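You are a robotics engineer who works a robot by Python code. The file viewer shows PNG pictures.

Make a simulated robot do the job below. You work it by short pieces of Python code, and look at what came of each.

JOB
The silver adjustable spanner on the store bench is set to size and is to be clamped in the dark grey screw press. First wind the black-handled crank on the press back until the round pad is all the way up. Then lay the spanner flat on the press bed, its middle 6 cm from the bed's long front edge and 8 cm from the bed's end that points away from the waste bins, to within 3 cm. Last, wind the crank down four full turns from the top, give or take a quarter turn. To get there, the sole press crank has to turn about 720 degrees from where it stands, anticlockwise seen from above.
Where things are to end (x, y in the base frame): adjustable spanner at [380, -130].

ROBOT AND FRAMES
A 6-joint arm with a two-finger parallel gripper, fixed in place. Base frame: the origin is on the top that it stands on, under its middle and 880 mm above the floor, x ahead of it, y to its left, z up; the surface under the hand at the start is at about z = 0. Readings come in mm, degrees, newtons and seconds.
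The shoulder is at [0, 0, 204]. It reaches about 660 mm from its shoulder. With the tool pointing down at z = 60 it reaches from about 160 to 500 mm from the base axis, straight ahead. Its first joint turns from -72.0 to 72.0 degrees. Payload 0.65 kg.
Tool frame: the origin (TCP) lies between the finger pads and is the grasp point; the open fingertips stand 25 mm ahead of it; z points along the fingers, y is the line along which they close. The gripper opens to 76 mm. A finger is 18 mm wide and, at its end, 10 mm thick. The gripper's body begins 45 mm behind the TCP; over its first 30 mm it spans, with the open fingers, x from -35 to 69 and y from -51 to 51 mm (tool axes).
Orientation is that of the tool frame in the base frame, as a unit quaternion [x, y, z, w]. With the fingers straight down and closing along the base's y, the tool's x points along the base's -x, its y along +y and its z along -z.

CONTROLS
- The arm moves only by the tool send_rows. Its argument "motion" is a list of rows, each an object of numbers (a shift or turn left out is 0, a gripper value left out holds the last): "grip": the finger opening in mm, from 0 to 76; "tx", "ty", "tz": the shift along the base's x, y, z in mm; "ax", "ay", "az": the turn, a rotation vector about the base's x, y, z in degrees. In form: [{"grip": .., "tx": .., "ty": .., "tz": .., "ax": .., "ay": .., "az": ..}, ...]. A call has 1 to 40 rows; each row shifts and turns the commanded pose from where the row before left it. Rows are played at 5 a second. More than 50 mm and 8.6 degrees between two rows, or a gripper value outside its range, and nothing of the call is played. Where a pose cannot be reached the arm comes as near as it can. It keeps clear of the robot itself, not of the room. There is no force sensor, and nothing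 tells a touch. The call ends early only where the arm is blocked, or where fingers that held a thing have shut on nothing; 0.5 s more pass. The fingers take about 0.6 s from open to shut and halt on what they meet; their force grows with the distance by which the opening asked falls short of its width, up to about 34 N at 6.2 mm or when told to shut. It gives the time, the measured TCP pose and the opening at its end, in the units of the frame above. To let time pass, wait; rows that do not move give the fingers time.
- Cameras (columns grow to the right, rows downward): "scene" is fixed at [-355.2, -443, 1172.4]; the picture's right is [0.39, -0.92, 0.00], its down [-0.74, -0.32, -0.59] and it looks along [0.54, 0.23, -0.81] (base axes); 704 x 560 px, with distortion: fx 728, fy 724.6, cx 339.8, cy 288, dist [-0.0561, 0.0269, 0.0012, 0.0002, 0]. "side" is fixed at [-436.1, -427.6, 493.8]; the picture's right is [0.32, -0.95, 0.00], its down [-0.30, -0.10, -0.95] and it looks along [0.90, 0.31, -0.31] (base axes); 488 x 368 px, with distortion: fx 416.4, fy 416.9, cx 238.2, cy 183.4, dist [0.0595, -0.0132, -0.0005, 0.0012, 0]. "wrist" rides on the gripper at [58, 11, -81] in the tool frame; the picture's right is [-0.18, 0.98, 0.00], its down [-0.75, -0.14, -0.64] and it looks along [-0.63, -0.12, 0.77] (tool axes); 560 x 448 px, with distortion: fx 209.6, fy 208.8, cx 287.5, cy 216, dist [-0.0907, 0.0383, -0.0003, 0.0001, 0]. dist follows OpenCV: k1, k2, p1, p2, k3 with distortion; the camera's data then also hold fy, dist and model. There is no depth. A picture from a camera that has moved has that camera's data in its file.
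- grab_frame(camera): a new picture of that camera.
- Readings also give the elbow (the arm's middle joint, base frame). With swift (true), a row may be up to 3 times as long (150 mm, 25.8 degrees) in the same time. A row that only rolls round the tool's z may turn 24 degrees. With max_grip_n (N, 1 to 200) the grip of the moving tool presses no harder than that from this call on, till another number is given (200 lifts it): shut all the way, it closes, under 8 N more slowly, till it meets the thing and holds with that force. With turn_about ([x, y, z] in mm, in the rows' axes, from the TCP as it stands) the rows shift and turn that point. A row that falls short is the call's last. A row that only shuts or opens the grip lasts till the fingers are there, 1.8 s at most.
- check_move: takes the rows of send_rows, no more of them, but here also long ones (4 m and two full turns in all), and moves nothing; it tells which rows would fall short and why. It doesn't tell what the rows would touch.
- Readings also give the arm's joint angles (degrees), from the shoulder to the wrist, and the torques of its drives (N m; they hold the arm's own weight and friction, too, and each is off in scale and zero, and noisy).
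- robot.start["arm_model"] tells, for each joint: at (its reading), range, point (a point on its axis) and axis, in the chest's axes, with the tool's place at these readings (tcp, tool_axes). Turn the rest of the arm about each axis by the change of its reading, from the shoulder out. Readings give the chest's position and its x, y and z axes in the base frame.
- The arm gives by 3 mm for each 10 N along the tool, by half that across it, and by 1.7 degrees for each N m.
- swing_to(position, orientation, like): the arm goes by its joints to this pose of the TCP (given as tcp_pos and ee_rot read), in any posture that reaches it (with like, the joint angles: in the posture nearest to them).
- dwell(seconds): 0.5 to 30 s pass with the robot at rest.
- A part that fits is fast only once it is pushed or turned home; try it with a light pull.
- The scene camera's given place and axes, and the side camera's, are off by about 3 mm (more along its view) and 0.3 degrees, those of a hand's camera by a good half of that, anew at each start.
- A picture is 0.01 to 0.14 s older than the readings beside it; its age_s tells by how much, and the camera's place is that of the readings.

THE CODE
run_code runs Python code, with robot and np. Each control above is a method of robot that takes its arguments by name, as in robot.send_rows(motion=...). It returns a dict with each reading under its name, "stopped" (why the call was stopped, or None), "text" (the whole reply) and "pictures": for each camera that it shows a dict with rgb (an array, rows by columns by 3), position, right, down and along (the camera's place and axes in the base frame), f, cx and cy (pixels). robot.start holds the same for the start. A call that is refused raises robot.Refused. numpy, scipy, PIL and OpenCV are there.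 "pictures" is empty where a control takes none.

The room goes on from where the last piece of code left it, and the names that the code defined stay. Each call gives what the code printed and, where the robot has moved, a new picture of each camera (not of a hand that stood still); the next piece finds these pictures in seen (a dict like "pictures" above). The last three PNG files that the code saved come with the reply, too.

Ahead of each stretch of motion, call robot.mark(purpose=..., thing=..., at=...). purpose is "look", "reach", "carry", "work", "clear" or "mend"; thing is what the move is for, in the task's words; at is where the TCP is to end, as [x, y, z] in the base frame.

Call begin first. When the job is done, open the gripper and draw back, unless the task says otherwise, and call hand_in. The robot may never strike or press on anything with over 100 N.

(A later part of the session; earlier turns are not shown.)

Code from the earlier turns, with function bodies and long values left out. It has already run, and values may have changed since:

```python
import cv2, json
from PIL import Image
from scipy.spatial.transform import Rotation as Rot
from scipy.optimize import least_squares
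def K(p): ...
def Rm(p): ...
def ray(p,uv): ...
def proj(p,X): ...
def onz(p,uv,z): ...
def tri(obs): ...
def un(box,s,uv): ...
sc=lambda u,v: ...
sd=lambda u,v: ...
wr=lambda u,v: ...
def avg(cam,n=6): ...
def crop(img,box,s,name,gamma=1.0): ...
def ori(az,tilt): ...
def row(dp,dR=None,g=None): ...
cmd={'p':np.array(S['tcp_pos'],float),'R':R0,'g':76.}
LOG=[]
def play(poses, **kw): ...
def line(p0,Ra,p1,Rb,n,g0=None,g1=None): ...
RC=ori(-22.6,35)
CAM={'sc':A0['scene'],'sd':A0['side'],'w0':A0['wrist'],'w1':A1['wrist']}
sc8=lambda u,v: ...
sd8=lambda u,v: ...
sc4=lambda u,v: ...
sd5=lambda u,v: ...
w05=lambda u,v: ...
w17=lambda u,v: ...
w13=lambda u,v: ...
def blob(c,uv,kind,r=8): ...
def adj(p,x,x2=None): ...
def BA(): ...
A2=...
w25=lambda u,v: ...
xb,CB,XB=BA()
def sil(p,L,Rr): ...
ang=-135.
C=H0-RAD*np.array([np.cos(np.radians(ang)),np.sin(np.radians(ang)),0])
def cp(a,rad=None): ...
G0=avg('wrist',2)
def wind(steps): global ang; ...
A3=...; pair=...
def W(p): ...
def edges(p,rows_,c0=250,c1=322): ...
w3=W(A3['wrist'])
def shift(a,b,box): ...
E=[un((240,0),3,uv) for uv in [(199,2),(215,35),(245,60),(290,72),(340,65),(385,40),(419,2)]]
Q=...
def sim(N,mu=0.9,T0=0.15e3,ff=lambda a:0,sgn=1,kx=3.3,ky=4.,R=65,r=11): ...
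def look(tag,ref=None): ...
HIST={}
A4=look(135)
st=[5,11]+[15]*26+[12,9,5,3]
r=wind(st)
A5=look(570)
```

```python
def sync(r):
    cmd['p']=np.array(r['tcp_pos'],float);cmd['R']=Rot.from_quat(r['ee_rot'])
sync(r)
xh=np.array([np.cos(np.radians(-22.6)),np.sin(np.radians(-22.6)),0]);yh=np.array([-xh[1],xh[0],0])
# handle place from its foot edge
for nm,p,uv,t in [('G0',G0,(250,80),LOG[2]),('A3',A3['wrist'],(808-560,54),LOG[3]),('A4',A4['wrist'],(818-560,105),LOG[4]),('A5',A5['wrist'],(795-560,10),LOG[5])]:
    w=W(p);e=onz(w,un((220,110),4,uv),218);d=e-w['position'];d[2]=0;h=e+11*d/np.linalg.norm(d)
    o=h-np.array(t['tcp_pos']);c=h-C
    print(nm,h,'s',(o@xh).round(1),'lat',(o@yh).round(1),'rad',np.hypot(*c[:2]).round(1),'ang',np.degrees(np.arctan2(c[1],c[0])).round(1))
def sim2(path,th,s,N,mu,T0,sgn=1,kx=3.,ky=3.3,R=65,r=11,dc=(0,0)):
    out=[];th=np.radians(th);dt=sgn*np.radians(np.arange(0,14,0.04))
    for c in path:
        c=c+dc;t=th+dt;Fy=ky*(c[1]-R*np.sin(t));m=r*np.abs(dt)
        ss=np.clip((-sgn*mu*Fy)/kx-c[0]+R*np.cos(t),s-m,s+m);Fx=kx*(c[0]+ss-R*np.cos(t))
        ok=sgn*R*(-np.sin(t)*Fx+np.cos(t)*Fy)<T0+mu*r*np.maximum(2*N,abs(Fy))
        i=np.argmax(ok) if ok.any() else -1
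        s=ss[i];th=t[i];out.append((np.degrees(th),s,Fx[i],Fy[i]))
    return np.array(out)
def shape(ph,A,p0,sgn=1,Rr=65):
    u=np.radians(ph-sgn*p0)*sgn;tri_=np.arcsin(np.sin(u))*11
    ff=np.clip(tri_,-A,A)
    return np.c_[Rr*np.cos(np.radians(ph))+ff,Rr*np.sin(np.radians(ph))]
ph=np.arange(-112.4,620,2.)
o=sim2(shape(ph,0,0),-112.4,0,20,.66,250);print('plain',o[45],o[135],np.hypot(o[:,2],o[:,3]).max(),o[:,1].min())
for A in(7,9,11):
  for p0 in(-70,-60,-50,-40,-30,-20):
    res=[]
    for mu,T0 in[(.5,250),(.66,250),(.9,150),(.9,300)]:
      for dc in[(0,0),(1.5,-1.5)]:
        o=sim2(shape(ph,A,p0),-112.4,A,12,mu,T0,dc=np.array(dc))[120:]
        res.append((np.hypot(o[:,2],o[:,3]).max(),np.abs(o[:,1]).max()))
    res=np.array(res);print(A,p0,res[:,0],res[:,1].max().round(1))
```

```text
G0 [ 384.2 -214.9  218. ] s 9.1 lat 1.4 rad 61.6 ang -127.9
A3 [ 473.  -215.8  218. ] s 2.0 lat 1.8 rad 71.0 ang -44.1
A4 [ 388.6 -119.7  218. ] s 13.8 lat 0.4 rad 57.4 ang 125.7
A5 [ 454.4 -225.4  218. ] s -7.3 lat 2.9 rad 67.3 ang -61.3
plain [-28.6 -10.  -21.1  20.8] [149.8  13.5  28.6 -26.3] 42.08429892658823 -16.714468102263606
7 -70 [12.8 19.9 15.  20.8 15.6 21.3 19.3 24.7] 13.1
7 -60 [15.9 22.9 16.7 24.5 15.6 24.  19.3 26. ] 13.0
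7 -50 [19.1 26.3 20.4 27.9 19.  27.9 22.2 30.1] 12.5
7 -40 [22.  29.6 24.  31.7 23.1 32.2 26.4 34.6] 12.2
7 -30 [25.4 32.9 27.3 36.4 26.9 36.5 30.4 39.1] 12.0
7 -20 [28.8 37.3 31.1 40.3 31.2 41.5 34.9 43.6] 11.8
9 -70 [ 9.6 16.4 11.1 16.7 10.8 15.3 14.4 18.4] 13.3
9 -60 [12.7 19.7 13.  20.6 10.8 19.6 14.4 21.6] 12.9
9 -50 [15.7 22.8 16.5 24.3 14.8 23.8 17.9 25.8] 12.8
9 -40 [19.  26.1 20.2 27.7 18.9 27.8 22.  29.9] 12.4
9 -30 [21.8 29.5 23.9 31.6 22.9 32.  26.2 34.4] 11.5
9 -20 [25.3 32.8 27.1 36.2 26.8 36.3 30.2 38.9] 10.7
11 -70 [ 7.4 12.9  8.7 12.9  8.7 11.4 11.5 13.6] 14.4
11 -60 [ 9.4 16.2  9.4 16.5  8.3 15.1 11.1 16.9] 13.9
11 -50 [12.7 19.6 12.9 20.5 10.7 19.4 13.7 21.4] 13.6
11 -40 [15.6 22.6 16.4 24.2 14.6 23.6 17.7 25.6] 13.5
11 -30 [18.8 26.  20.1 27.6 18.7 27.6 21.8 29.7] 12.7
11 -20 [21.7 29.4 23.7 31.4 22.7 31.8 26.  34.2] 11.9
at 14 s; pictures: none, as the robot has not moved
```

```python
def shape(ph,A,p0,sgn=1,Rr=65,k=1.0):
    u=np.radians(ph-sgn*p0)*sgn
    ff=A*np.tanh(k*np.sin(u))/np.tanh(k)
    return np.c_[Rr*np.cos(np.radians(ph))+ff,Rr*np.sin(np.radians(ph))]
for A in(9,11):
 for Rr in (65,63.5):
  for p0 in(-100,-90,-80,-70):
    res=[]
    for mu,T0 in[(.5,250),(.66,250),(.9,100),(.9,300)]:
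      f=[];s_=[]
      for dc in[(0,0),(1.5,-1.5),(1.5,1.5)]:
        o=sim2(shape(ph,A,p0,Rr=Rr),-112.4,0,12,mu,T0,dc=np.array(dc))[120:]
        f.append(np.hypot(o[:,2],o[:,3]).max());s_.append(np.abs(o[:,1]).max())
      res.append((f[0],max(f),max(s_)))
    res=np.array(res);print(A,Rr,p0,res[:,0],res[:,1],res[:,2])
print(np.degrees(np.arctan2(*(cmd['p']-C)[[1,0]])))
```

```text
9 65 -100 [13.9 15.9 15.9 20.5] [17.7 20.  20.7 24.3] [15.4 16.3 16.8 17.7]
9 65 -90 [12.7 14.9 14.6 19.1] [17.1 19.1 19.3 22.9] [14.5 15.4 15.8 16.9]
9 65 -80 [12.7 14.5 13.4 17.9] [17.5 19.1 18.8 22.3] [13.7 14.6 14.9 16.1]
9 65 -70 [12.9 14.5 13.3 17.6] [18.2 20.  19.4 22.7] [12.7 13.9 14.2 15.5]
9 63.5 -100 [19.  22.5 23.2 26.6] [24.1 26.6 27.7 31.1] [16.3 17.2 17.8 18.7]
9 63.5 -90 [18.9 21.6 22.1 26.1] [24.1 26.2 26.9 30.2] [15.5 16.4 17.  17.9]
9 63.5 -80 [18.9 21.5 21.5 25.4] [24.8 26.6 27.  30.1] [14.8 15.8 16.2 17.3]
9 63.5 -70 [20.1 22.2 22.  25.7] [25.7 28.  28.1 31. ] [13.8 15.2 15.6 16.8]
11 65 -100 [10.4 11.9 11.2 15.5] [12.9 14.8 14.3 18. ] [15.3 16.2 16.3 17.4]
11 65 -90 [ 9.4 11.1 10.2 14.4] [12.2 13.7 13.4 16.8] [14.5 15.4 15.6 16.7]
11 65 -80 [ 9.1 10.6  9.2 13.7] [12.3 13.7 12.7 16.6] [13.9 14.7 14.8 16.2]
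11 65 -70 [ 9.  10.1  8.7 13. ] [13.2 14.1 13.  16.6] [13.3 13.7 13.9 15.5]
11 63.5 -100 [14.6 17.  16.7 20.6] [18.5 20.1 20.7 23.5] [15.5 16.3 16.9 17.7]
11 63.5 -90 [14.1 15.8 15.9 19.5] [18.4 19.7 19.9 23.3] [14.6 15.5 16.  17.3]
11 63.5 -80 [14.3 15.5 15.1 18.7] [19.3 20.3 20.  23.1] [13.7 14.7 15.2 16.6]
11 63.5 -70 [15.2 16.4 15.5 18.8] [21.  21.9 21.3 23.5] [12.7 14.  14.5 15.8]
-59.542569615025414
at 14 s; pictures: none, as the robot has not moved
```

```python
def ell(ph,Rx,Ry,B,sgn=1):
    a=np.radians(ph);return np.c_[Rx*np.cos(a)+sgn*B*np.sin(a),Ry*np.sin(a)]
ph=np.arange(-112.4,500,2.)
out=[]
for Rx in(70,72,74,76):
 for Ry in (66,67,68,69):
  for B in(0,2,4,6):
    f=[];s_=[]
    for mu,T0 in[(.66,250),(.9,200)]:
      for dc in[(0,0),(1.5,-1.5)]:
        o=sim2(ell(ph,Rx,Ry,B),-112.4,0,13,mu,T0,dc=np.array(dc))[100:]
        f.append(np.hypot(o[:,2],o[:,3]).max());s_.append(np.abs(o[:,1]).max())
    out.append((Rx,Ry,B,f[0],max(f),s_[0],max(s_)))
out=np.array(out);print(out[np.argsort(out[:,4]+1.5*out[:,6])[:14]])
```

```text
[[70.  66.   4.  20.8 30.4 10.  13.4]
 [70.  66.   2.  22.5 31.8 11.8 12.9]
 [72.  66.   2.  17.9 35.2 11.5 12.5]
 [72.  66.   0.  19.2 33.3 13.1 14.1]
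 [70.  66.   0.  22.7 33.4 13.1 14.5]
 [70.  66.   6.  19.2 32.9  8.3 15.4]
 [74.  66.   0.  15.4 38.  13.3 13.8]
 [72.  66.   4.  16.9 37.8 10.2 14.2]
 [74.  66.   2.  14.3 40.5 12.  12.6]
 [76.  66.   0.  11.7 43.3 13.8 14.5]
 [74.  66.   4.  12.8 43.6 10.7 14.4]
 [72.  66.   6.  15.4 41.1  9.6 16.2]
 [76.  66.   2.  10.6 46.3 12.9 14. ]
 [70.  67.   0.  18.7 45.4 11.5 15.5]]
at 14 s; pictures: none, as the robot has not moved
```

```python
CE=C+3*xh;CE[2]=257
RX,RY,BB=74.5,64.5,3.5
def ep(a,sgn=1):
    x,y=ell(np.array([a+22.6]),RX,RY,BB,sgn)[0];return CE+x*xh+y*yh
def wind(steps,blend=50,**kw):
    global ang
    sgn=np.sign(steps[0]);aa=ang+np.cumsum(steps);off=cmd['p']-ep(ang,sgn)
    poses=[(ep(a,sgn)+off*max(0,1-abs(a-ang)/blend),RC,None) for a in aa]
    rows=[];p,R=cmd['p'],cmd['R']
    for q,Q,g in poses: rows.append(row(q-p,Q*R.inv()));p,R=q,Q
    t=robot.check_move(motion=rows)['text']
    if 'every row' not in t: print(t);return None
    robot.mark(purpose='work',thing='black-handled crank',at=poses[-1][0].round(1).tolist())
    r=play(poses,**kw)
    if r['stopped']: sync(r);print('STOPPED; angles were',aa)
    else: ang=aa[-1]
    e=np.array(r['tcp_pos'])-poses[-1][0];print('ang cmd',ang,'off',off,'err out/left',(e@xh).round(1),(e@yh).round(1))
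    return r
ang=360-44.1-22.6
st=[4,9]+[12]*20+[10,7,4,2.7];print(ang+sum(st))
r=wind(st,max_grip_n=13)
A6=look(571)
```

```text
570.0
time: 19.1
tcp_pos: [359.1, -195.5, 257.5]
ee_rot: [0.186, 0.935, -0.058, 0.296]
finger_gap: 21.9
joint angles: [30.4, 4.0, 0.0, 92.8, 5.5, 55.3, -9.7]
joint torques: [0.8, -4.04, -0.31, -4.96, -0.25, -0.82, 0.13]
elbow: [12.4, -8.2, 405.6]
joints allow a turn about the tool's z of: [180.0, -160.0]
chest position: [0.9, -0.0, 204.8]
chest axes: [[1.0, 0.0, 0.0], [0.0, 1.0, 0.0], [0.0, 0.0, 1.0]]
stopped None cmd [ 360.8 -196.4  257. ] err [-1.7  0.9  0.5] [ 0.  -0.1  0.1]
ang cmd 570.0 off [ 5.3 -2.3 -1.1] err out/left -1.9 0.1
pad side [0.978, -0.1, -6.25] scene [0.989, 0.5, -4.8] bed [1.0, -0.0, 0.0]
at 19 s; pictures: scene, wrist, side, a.png, b.png
```

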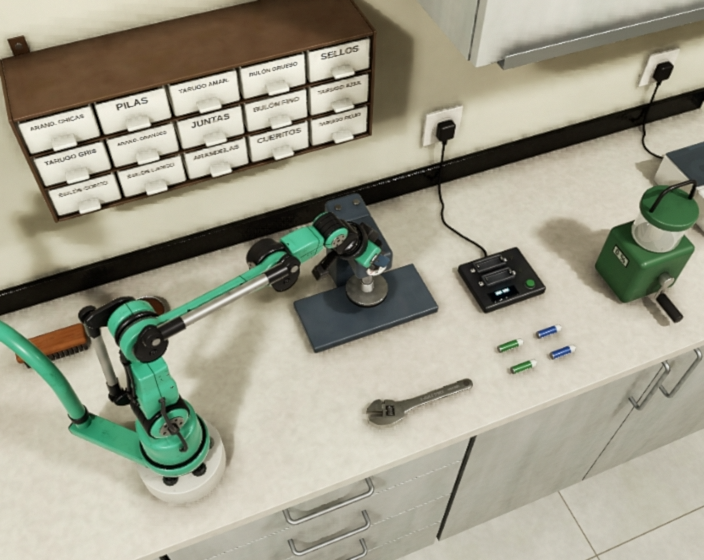

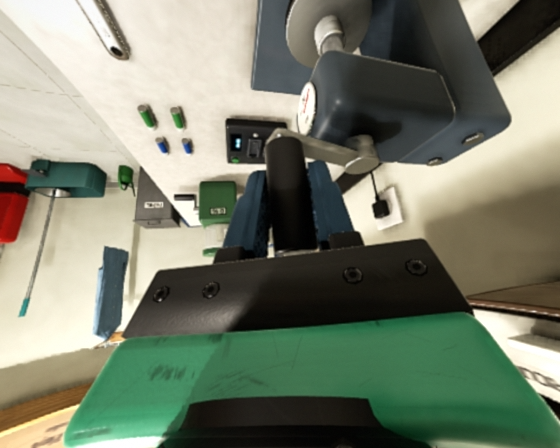

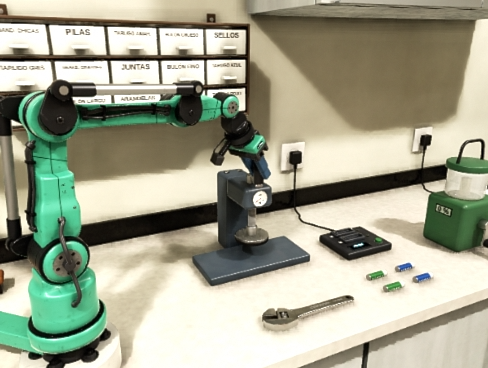

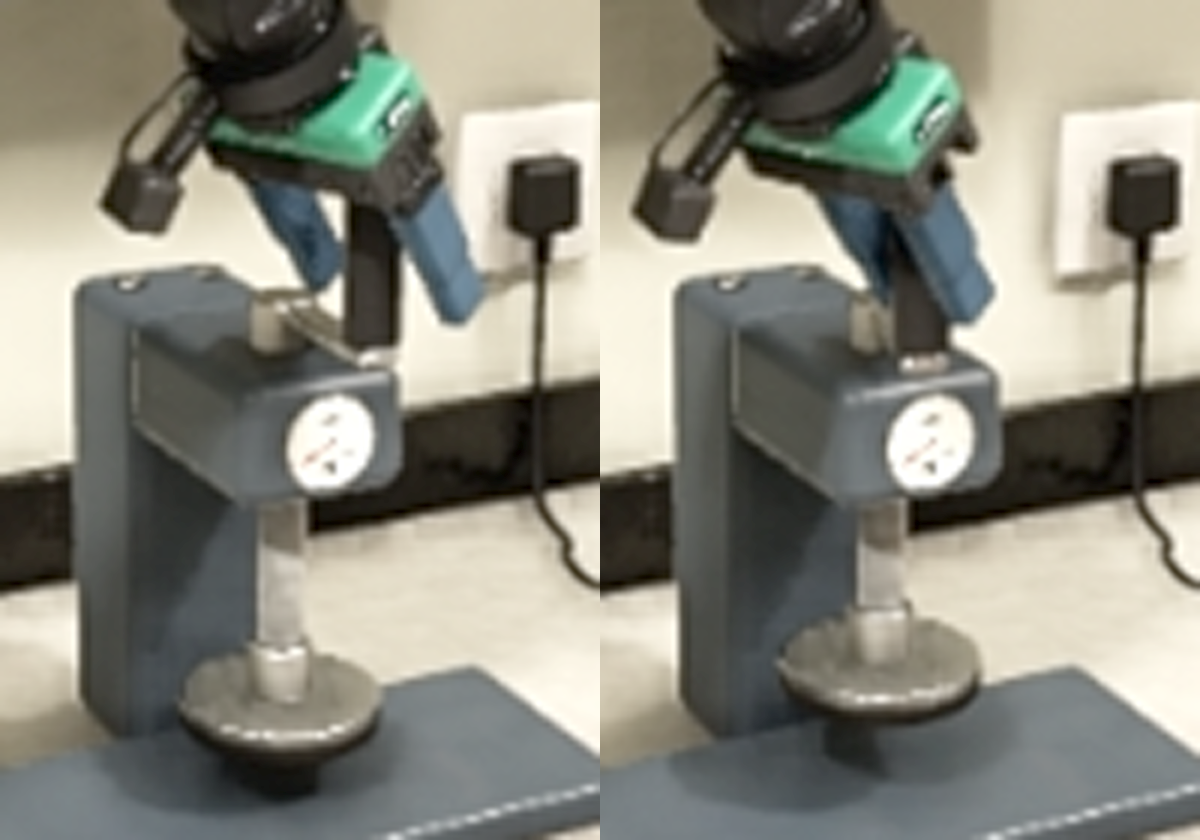

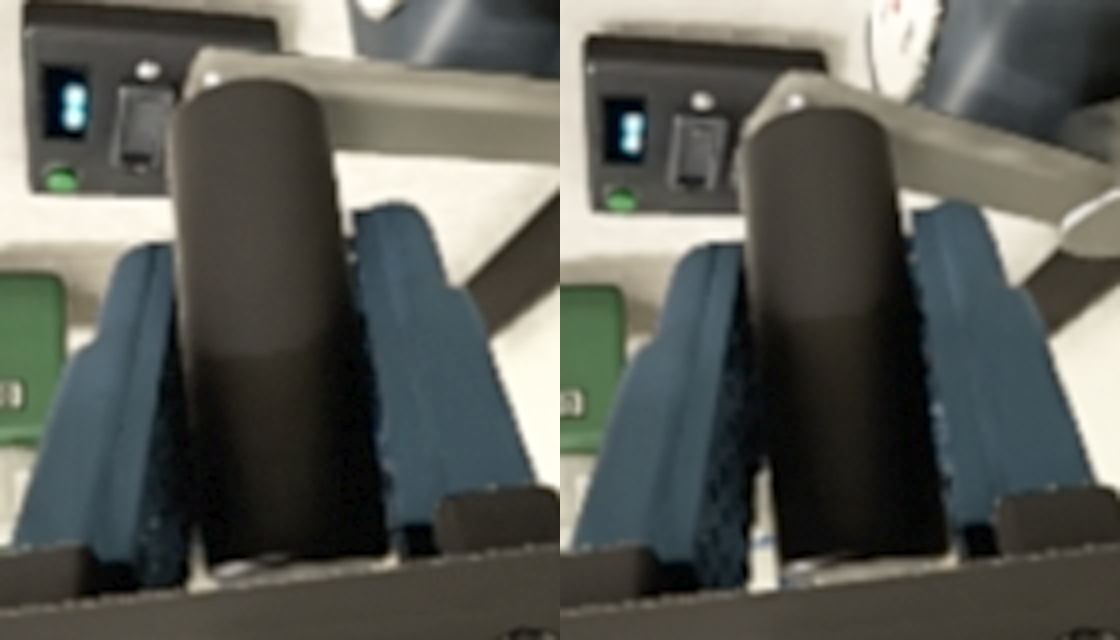

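```python
r=wind([4,6,6,5,4,3,2])
A7=look(600)
```

```text
time: 20.9
tcp_pos: [386.7, -216.2, 259.0]
ee_rot: [0.188, 0.934, -0.059, 0.296]
finger_gap: 21.8
joint angles: [31.2, 13.6, 0.0, 91.3, 5.9, 55.2, -10.4]
joint torques: [5.39, -1.97, -0.19, -4.39, -1.53, -2.11, 0.07]
elbow: [41.6, -21.2, 400.3]
joints allow a turn about the tool's z of: [180.0, -160.0]
chest position: [0.9, -0.0, 204.8]
chest axes: [[1.0, 0.0, 0.0001], [0.0, 1.0, -0.0001], [-0.0001, 0.0001, 1.0]]
stopped None cmd [ 388.2 -221.5  257. ] err [-1.5  5.3  2. ] [-0.  -0.2 -0.1]
ang cmd 600.0 off [0. 0. 0.] err out/left -3.4 4.4
pad side [0.983, -0.2, -6.3] scene [0.988, 0.5, -4.85] bed [1.0, -0.0, 0.0]
at 21 s; pictures: scene, wrist, side, a.png, b.png
```

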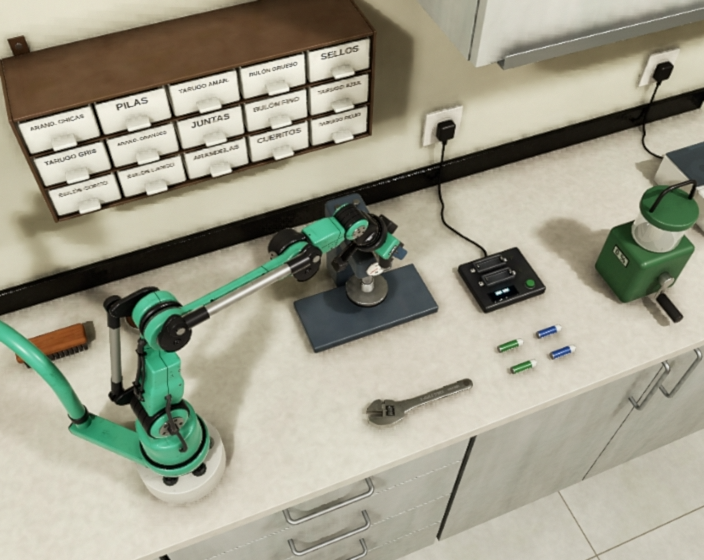

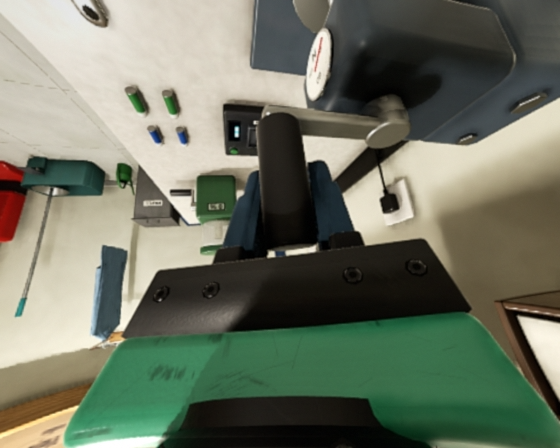

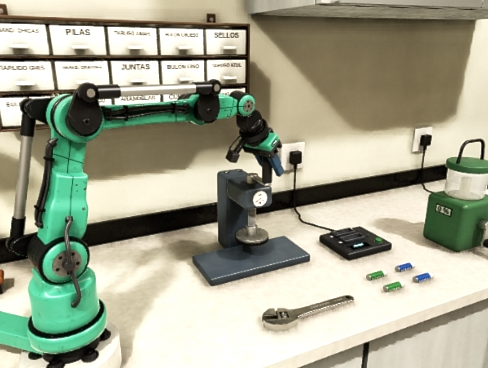

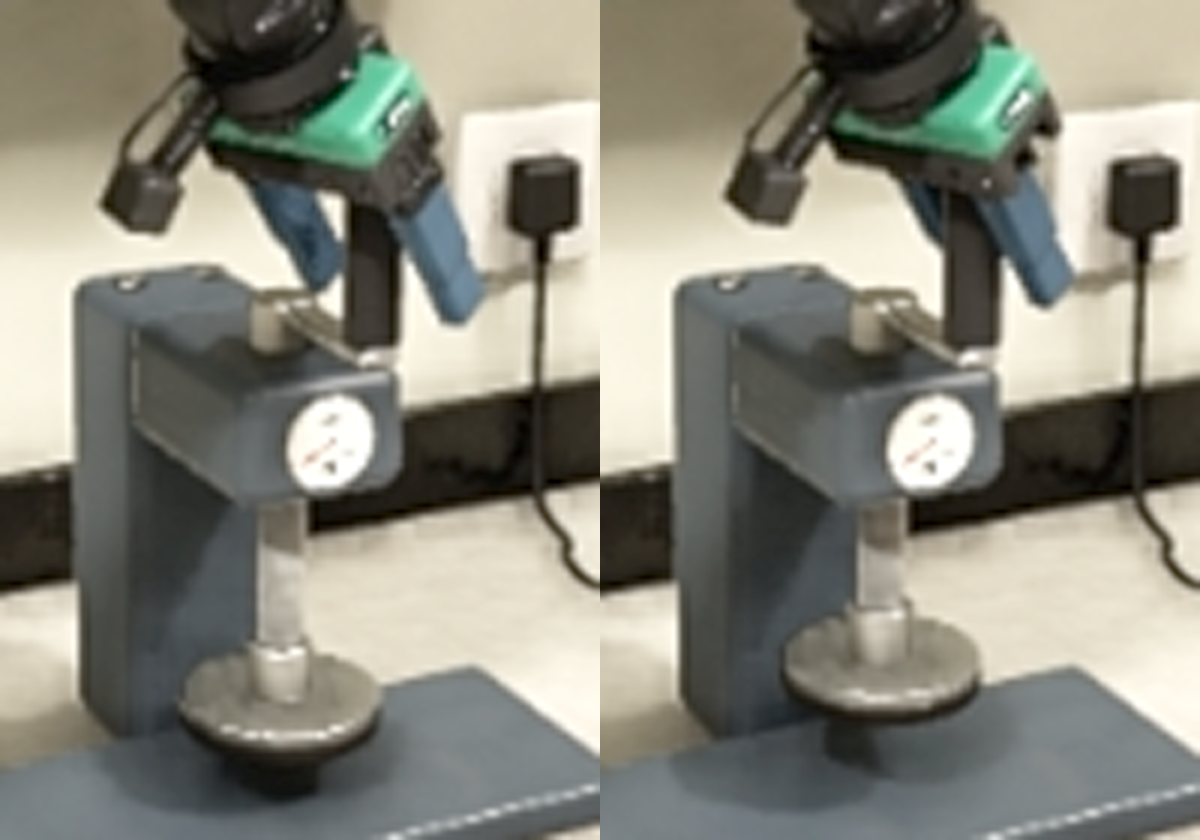

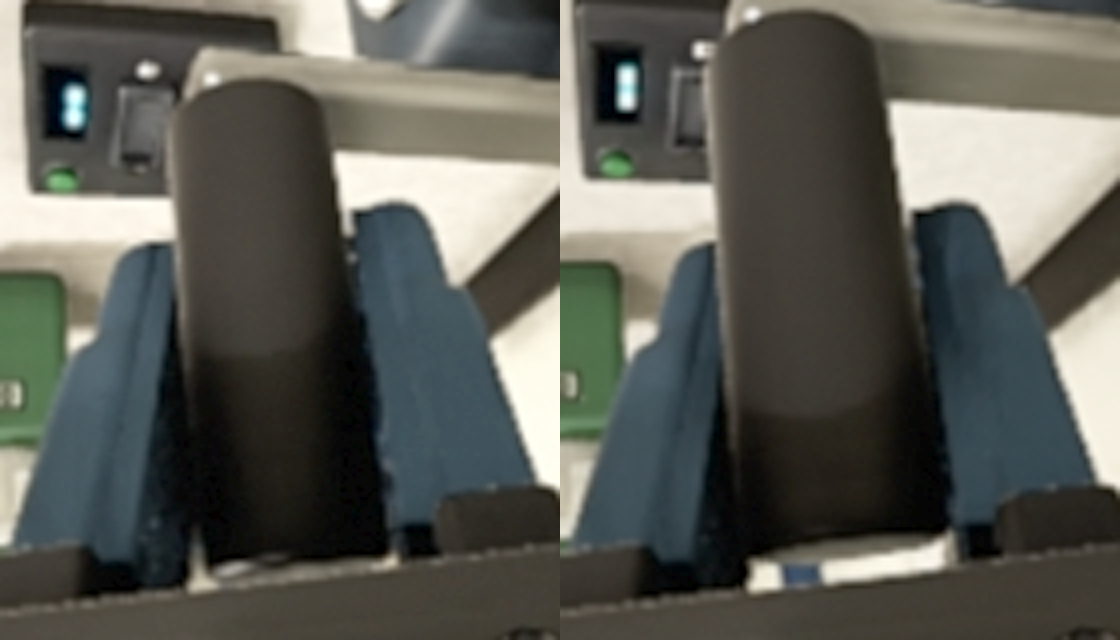

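```python
eu=np.array([1,-1,0])/2**.5;ev=np.array([1,1,0])/2**.5
def ortho(p,img,ctr,z,du,dv,s,name=None,gamma=1,grid=20):
    U,V=np.meshgrid(np.arange(-du,du,1/s),np.arange(dv,-dv,-1/s))
    X=np.array([ctr[0],ctr[1],z])+U[...,None]*eu+V[...,None]*ev
    uv=proj(p,X.reshape(-1,3)).reshape(*U.shape,2).astype(np.float32)
    im=cv2.remap(img,uv[...,0],uv[...,1],cv2.INTER_CUBIC);im=(255*(im/255.)**gamma).astype(np.uint8)
    for u in range(-du,du+1,grid):
        for v in range(-dv,dv+1,grid):
            cv2.drawMarker(im,(int((u+du)*s),int((dv-v)*s)),(255,0,0),cv2.MARKER_CROSS,14 if u==0 and v==0 else 5)
    if name:Image.fromarray(im).save(name)
    return im
sp0=np.array([272,-336])
ims=[ortho(CB[k],CAM[k]['rgb'],sp0,9,120,40,4) for k in('sc','sd','w0','w1')]
Image.fromarray(np.vstack(ims)).save('a.png')
ims=[ortho(CB[k],CAM[k]['rgb'],[380,-130],18,200,80,2.5,gamma=.7) for k in('sc','w0')]+[ortho(W(A4['wrist']),A4['wrist']['rgb'],[380,-130],18,200,80,2.5,gamma=.7)]
Image.fromarray(np.vstack(ims)).save('b.png')
# press head corners
for nm,o in {'head top FL':[(CB['sc'],sc8(355,622)[1]),(CB['sd'],sd8(325,370)[1])],'head bot FL':[(CB['sc'],sc8(340,745)[1]),(CB['sd'],sd8(322,515)[1])],'col top FL':[(CB['sc'],sc8(185,322)[1]),(CB['sd'],sd8(175,275)[1])]}.items():
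    X=tri(o)[0];d=X-np.array([380,-130,0]);print(nm,X,'u',(d@eu).round(1),'v',(d@ev).round(1))
for n in('FL','FR','BL','BR','pad'):
    d=XB[n]-np.array([380,-130,0]);print(n,(d@eu).round(1),(d@ev).round(1))
```

```text
head top FL [ 381.5 -164.4  194.1] u 25.3 v -23.3
head bot FL [ 379.  -163.7  152.5] u 23.1 v -24.5
col top FL [446.1 -96.7 194.9] u 23.2 v 70.3
FL -73.6 -56.0
FR 183.0 -54.7
BL -74.2 58.1
BR 183.9 61.5
pad 55.5 3.9
at 21 s; pictures: a.png, b.png
```

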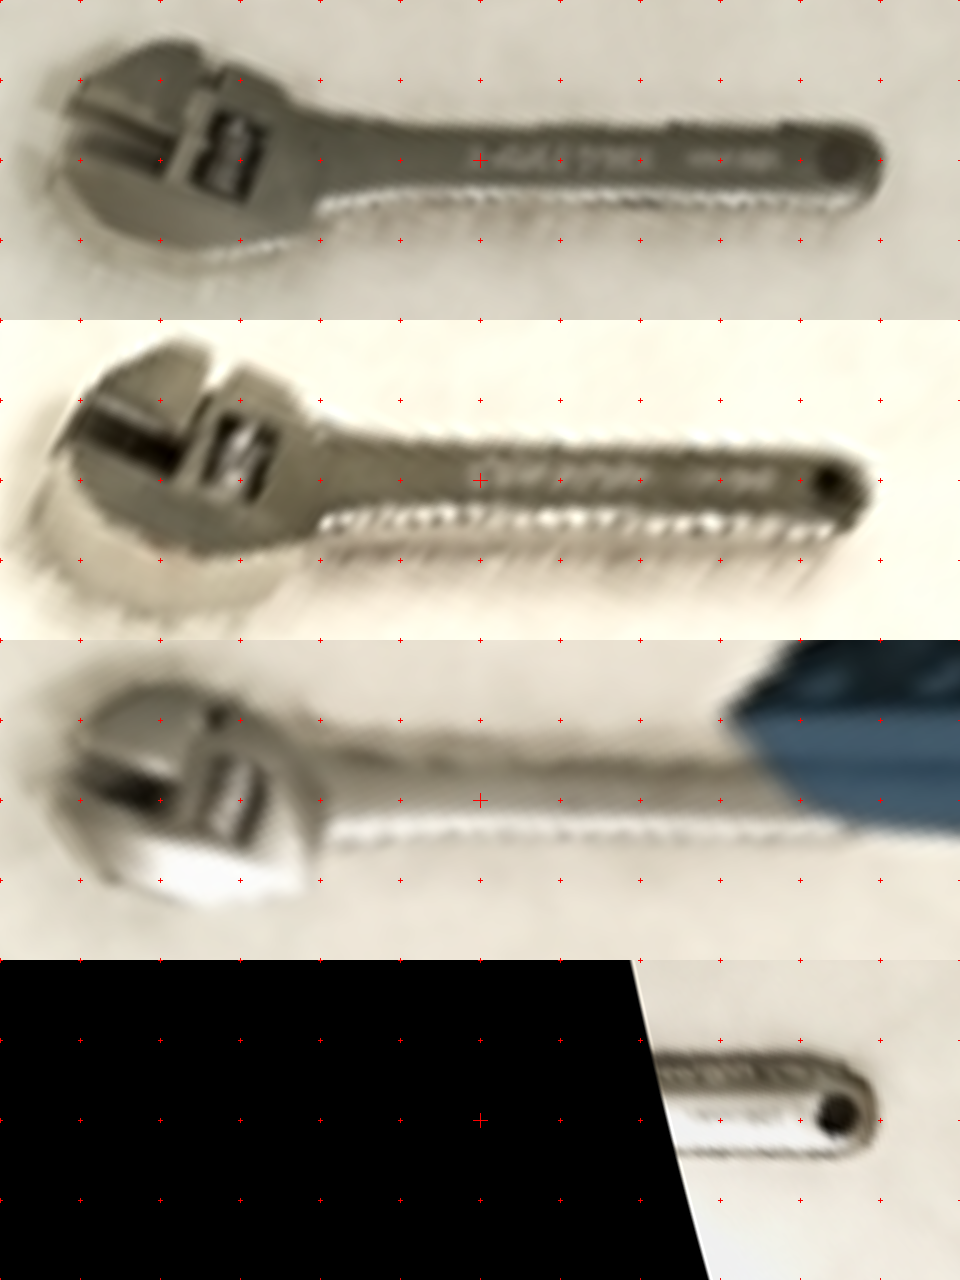

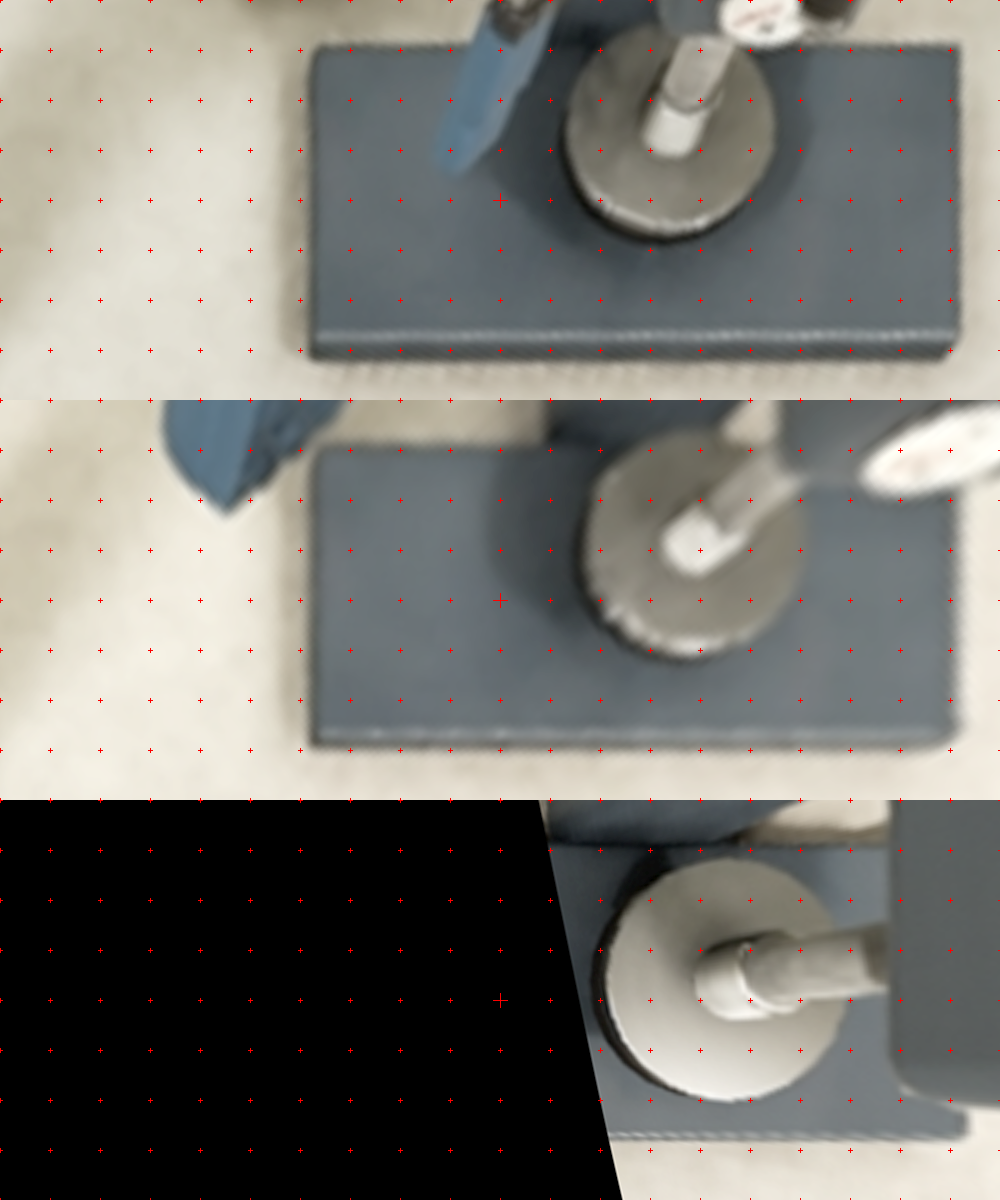

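```python
from scipy.special import comb
def bez(ctrl,Ra,Rb,n,g=None,r0=0.,r1=1.):
    ctrl=np.array(ctrl,float);m=len(ctrl)-1;t=np.linspace(0,1,400)[:,None]
    Q=sum(comb(m,i)*t**i*(1-t)**(m-i)*ctrl[i] for i in range(m+1))
    L=np.r_[0,np.cumsum(np.linalg.norm(np.diff(Q,axis=0),axis=1))];L/=L[-1];v=(Rb*Ra.inv()).as_rotvec();out=[]
    for i in range(1,n+1):
        x=i/n;s=x*x*(3-2*x);k=np.clip((s-r0)/(r1-r0),0,1)
        out.append((np.array([np.interp(s,L,Q[:,j]) for j in range(3)]),Rot.from_rotvec(v*k)*Ra,g))
    return out
def hand_pts(gap):
    f=[[x,sg*(gap/2+t),z] for x in(-9,0,9) for sg in(-1,1) for t in(0,12) for z in np.arange(-45,26,5)]
    b=[[x,y,z] for x in np.linspace(-35,69,8) for y in np.linspace(-51,51,8) for z in(-45,-75,-100)]
    w=[[x,y,z] for x in(-38,0,38) for y in(-40,0,40) for z in(-120,-145,-170,-200)]
    return np.array(f+b+w,float)
def clear(poses,gap):
    out=[]
    for p,R,_ in poses:
        X=p+R.apply(hand_pts(gap));d=X-np.array([380,-130,0]);Q=np.c_[d@eu,d@ev,X[:,2]]
        box=lambda lo,hi:np.linalg.norm(np.maximum(0,np.maximum(np.array(lo)-Q,Q-np.array(hi))),axis=1).min()
        cyl=lambda c,r,z0,z1:np.hypot(np.maximum(0,np.hypot(*(X[:,:2]-c).T)-r),np.maximum(0,np.maximum(z0-X[:,2],X[:,2]-z1))).min()
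        out.append((cyl([376.5,-213],11,210,281),box([22,-34,148],[89,130,200]),cyl([422,-166.4],41,56,73),box([20,62,0],[91,130,200]),box([45,-73,208],[66,10,222])))
    return np.array(out)
RS=ori(-45,15);zs=RS.apply([0,0,1])
tip=np.array([272,-336,0.])-19*eu+0.5*ev
GS=tip-25*zs;GS[2]=28.5
preS=GS-55*zs
pm=np.array(r['tcp_pos'])
ctrl=[pm,pm-110*xh+[0,0,15],preS-110*zs+30*eu,preS]
print(GS,preS,clear(bez(ctrl,RC,RS,80,r0=.15,r1=.9),48).min(0))
ps=bez(ctrl,RC,RS,14,r0=.15,r1=.9)
if clear(bez(ctrl,RC,RS,80,r0=.15,r1=.9),48).min()>5:
    robot.mark(purpose='clear',thing='black-handled crank',at=pm.tolist())
    r=play([(pm,RC,48),(pm,RC,48)])
    if r['finger_gap']>42:
        robot.mark(purpose='reach',thing='adjustable spanner',at=GS.round(1).tolist())
        r=play(ps)
        A8={c:avg(c,3) for c in ['scene','side','wrist']}
        ortho(W(A8['wrist']),A8['wrist']['rgb'],sp0,10,120,40,4,'a.png')
```

```text
[ 254.3 -317.6   28.5] [ 244.3 -307.6   81.6] [  7.8  33.4 142.8  88.3  11.4]
time: 21.6
tcp_pos: [385.7, -217.4, 259.6]
ee_rot: [0.188, 0.934, -0.059, 0.296]
finger_gap: 48.1
joint angles: [31.2, 13.6, 0.0, 91.0, 5.9, 55.2, -10.3]
joint torques: [-0.1, -5.42, -0.21, -4.87, 0.11, -0.26, -0.01]
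elbow: [41.6, -21.2, 400.3]
joints allow a turn about the tool's z of: [180.0, -160.0]
chest position: [0.9, -0.0, 204.8]
chest axes: [[1.0, 0.0, 0.0], [0.0, 1.0, 0.0], [0.0, 0.0, 1.0]]
stopped None cmd [ 386.7 -216.2  259. ] err [-1.  -1.2  0.6] [-0.  -0.2 -0.1]
time: 24.7
tcp_pos: [241.4, -307.0, 81.8]
ee_rot: [0.377, 0.916, -0.053, 0.123]
finger_gap: 48.1
joint angles: [52.7, 30.1, 0.0, 132.5, 1.9, 74.8, -8.2]
joint torques: [-0.52, -6.37, -0.38, -4.01, -0.01, -0.15, 0.06]
elbow: [60.3, -80.4, 377.8]
joints allow a turn about the tool's z of: [180.0, -160.0]
chest position: [0.9, -0.0, 204.8]
chest axes: [[1.0, 0.0, 0.0], [0.0, 1.0, 0.0], [0.0, 0.0, 1.0]]
stopped None cmd [ 244.3 -307.6   81.6] err [-2.9  0.6  0.2] [-0.5 -0.1  0.2]
at 25 s; pictures: scene, wrist, side, a.png
```

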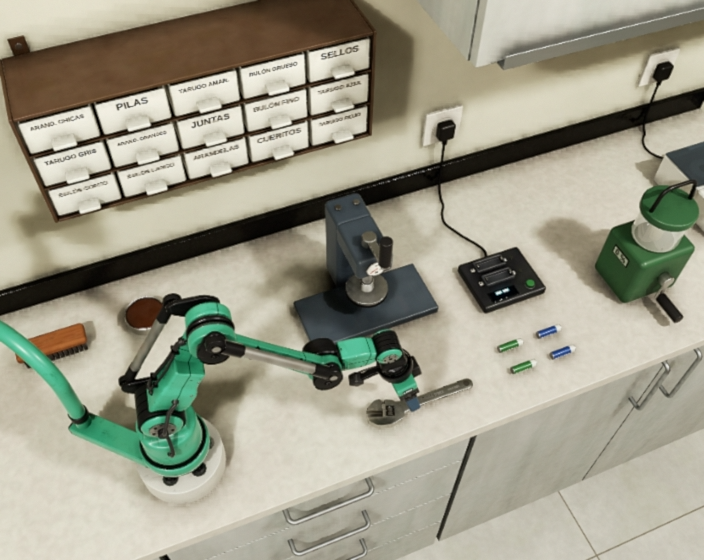

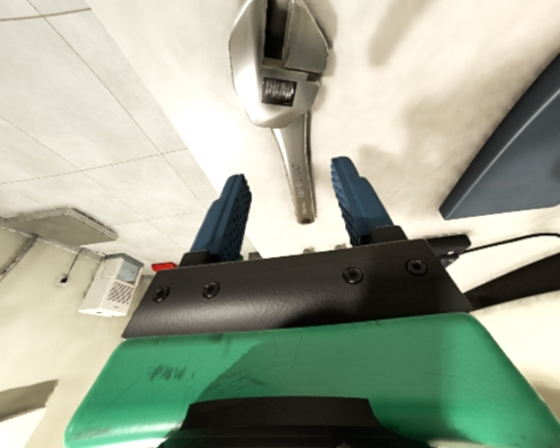

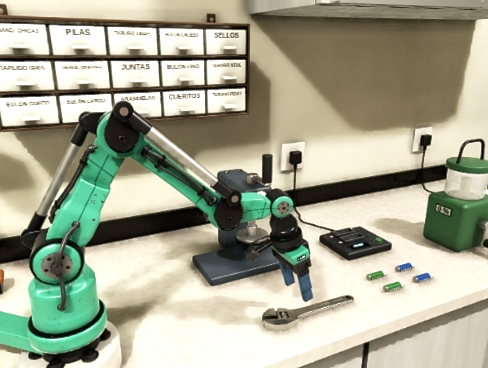

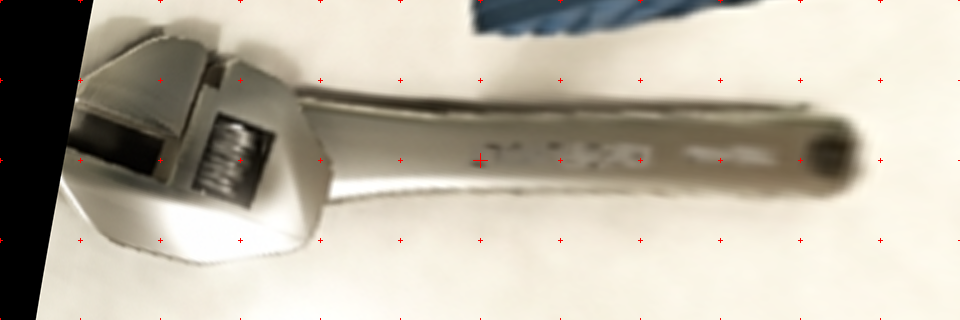

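```python
GS=GS+1.8*ev
robot.mark(purpose='reach',thing='adjustable spanner',at=GS.round(1).tolist())
r=play(line(cmd['p'],RS,GS,RS,6,g1=40))
if not r['stopped']:
    r=play([(GS,RS,0)],max_grip_n=200)
A9={c:avg(c,3) for c in ['scene','side','wrist']}
ortho(W(A9['wrist']),A9['wrist']['rgb'],sp0,10,120,40,4,'a.png')
crop(A9['side']['rgb'],(250,260,370,345),8,'b.png')
```

```text
time: 26.2
tcp_pos: [253.1, -315.8, 28.2]
ee_rot: [0.377, 0.916, -0.053, 0.123]
finger_gap: 39.7
joint angles: [52.0, 44.1, 0.0, 142.4, 1.7, 74.7, -7.5]
joint torques: [0.15, -7.06, -0.22, -3.29, 0.04, -0.13, 0.0]
elbow: [82.6, -110.4, 347.9]
joints allow a turn about the tool's z of: [180.0, -160.0]
chest position: [0.9, -0.0, 204.8]
chest axes: [[1.0, 0.0, 0.0], [0.0, 1.0, 0.0], [0.0, 0.0, 1.0]]
stopped None cmd [ 255.6 -316.4   28.5] err [-2.5  0.6 -0.3] [-0.5 -0.1  0.2]
time: 27.0
tcp_pos: [253.0, -316.0, 28.3]
ee_rot: [0.381, 0.915, -0.052, 0.12]
finger_gap: 24.2
joint angles: [52.0, 44.2, 0.0, 142.1, 1.7, 75.0, -7.1]
joint torques: [-0.27, -6.39, -0.24, -3.19, 0.16, -0.19, -0.01]
elbow: [87.6, -111.6, 345.4]
joints allow a turn about the tool's z of: [180.0, -160.0]
chest position: [0.9, -0.0, 204.8]
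chest axes: [[1.0, 0.0, 0.0], [0.0, 1.0, 0.0], [0.0, 0.0, 1.0]]
stopped None cmd [ 255.6 -316.4   28.5] err [-2.6  0.4 -0.2] [-0.2  0.1 -0.2]
at 27 s; pictures: scene, wrist, side, a.png, b.png
```

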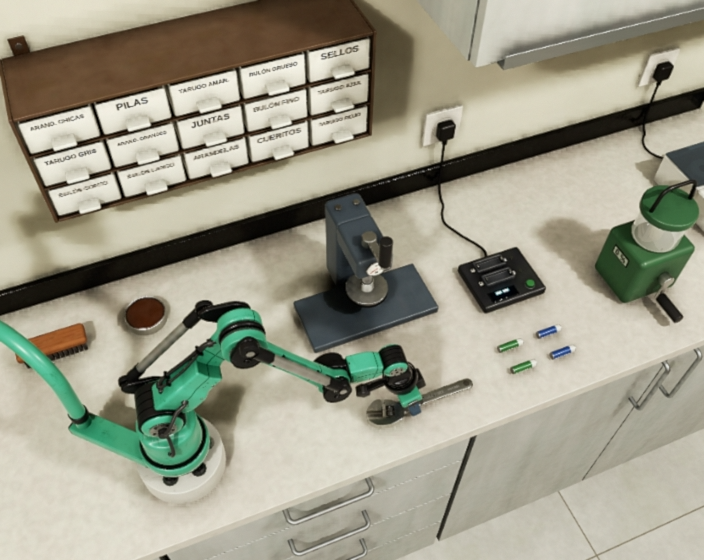

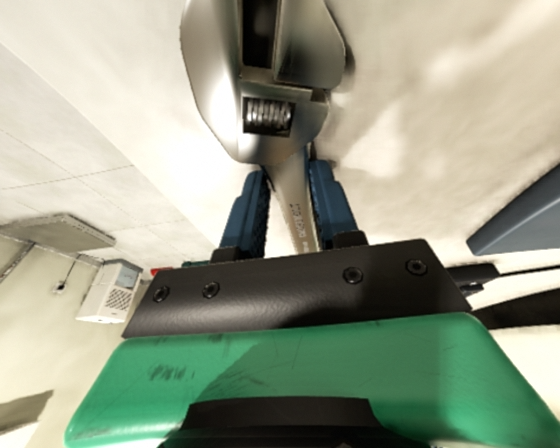

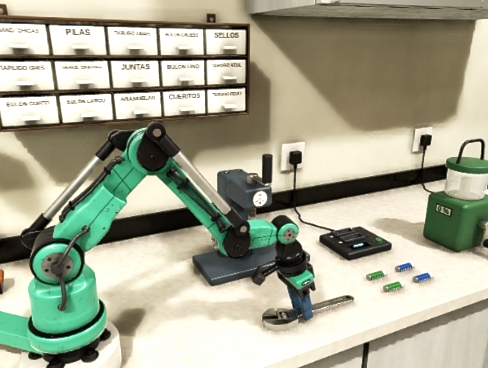

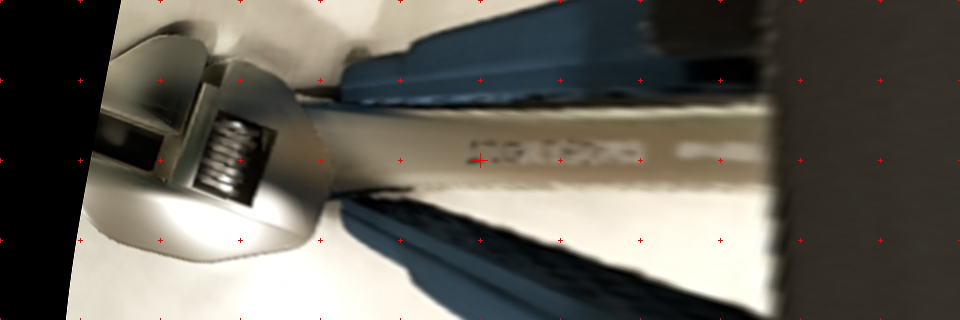

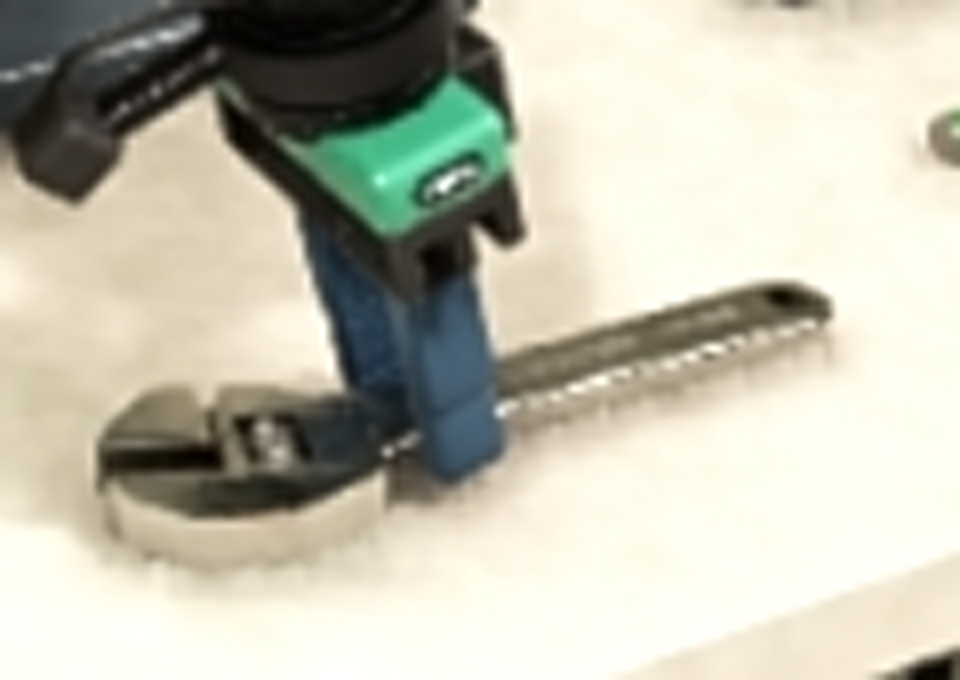

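```python
PL=GS-57*eu+223.5*ev+[0,0,17]
mid=PL-105*ev+[0,0,16]
robot.mark(purpose='carry',thing='adjustable spanner',at=PL.round(1).tolist())
print(PL,clear(line(mid,RS,PL+[0,0,16],RS,20),40).min(0))
r=play(bez([GS,GS+[0,0,45],mid-70*ev,mid],RS,RS,10))
A10={c:avg(c,3) for c in ['scene','side','wrist']}
pair([A9['wrist']['rgb'],A10['wrist']['rgb']],(170,0,370,270),3,'a.png',1)
crop(A10['side']['rgb'],(180,200,350,330),6,'b.png',.8)
```

```text
[ 373.3 -118.    45.5] [57.4 21.4 16.5 13.2 56.5]
time: 29.3
tcp_pos: [296.4, -194.3, 63.2]
ee_rot: [0.381, 0.915, -0.052, 0.119]
finger_gap: 24.2
joint angles: [31.2, 26.9, 0.0, 142.6, -3.9, 75.5, 14.4]
joint torques: [0.31, -6.06, -0.3, -3.53, 0.05, -0.26, -0.01]
elbow: [77.8, -50.2, 382.7]
joints allow a turn about the tool's z of: [150.0, -180.0]
chest position: [0.9, -0.0, 204.8]
chest axes: [[1.0, 0.0, 0.0], [0.0, 1.0, 0.0], [0.0, 0.0, 1.0]]
stopped None cmd [ 299.1 -192.3   61.5] err [-2.7 -2.   1.7] [-0.1  0.2 -0.2]
at 29 s; pictures: scene, wrist, side, a.png, b.png
```

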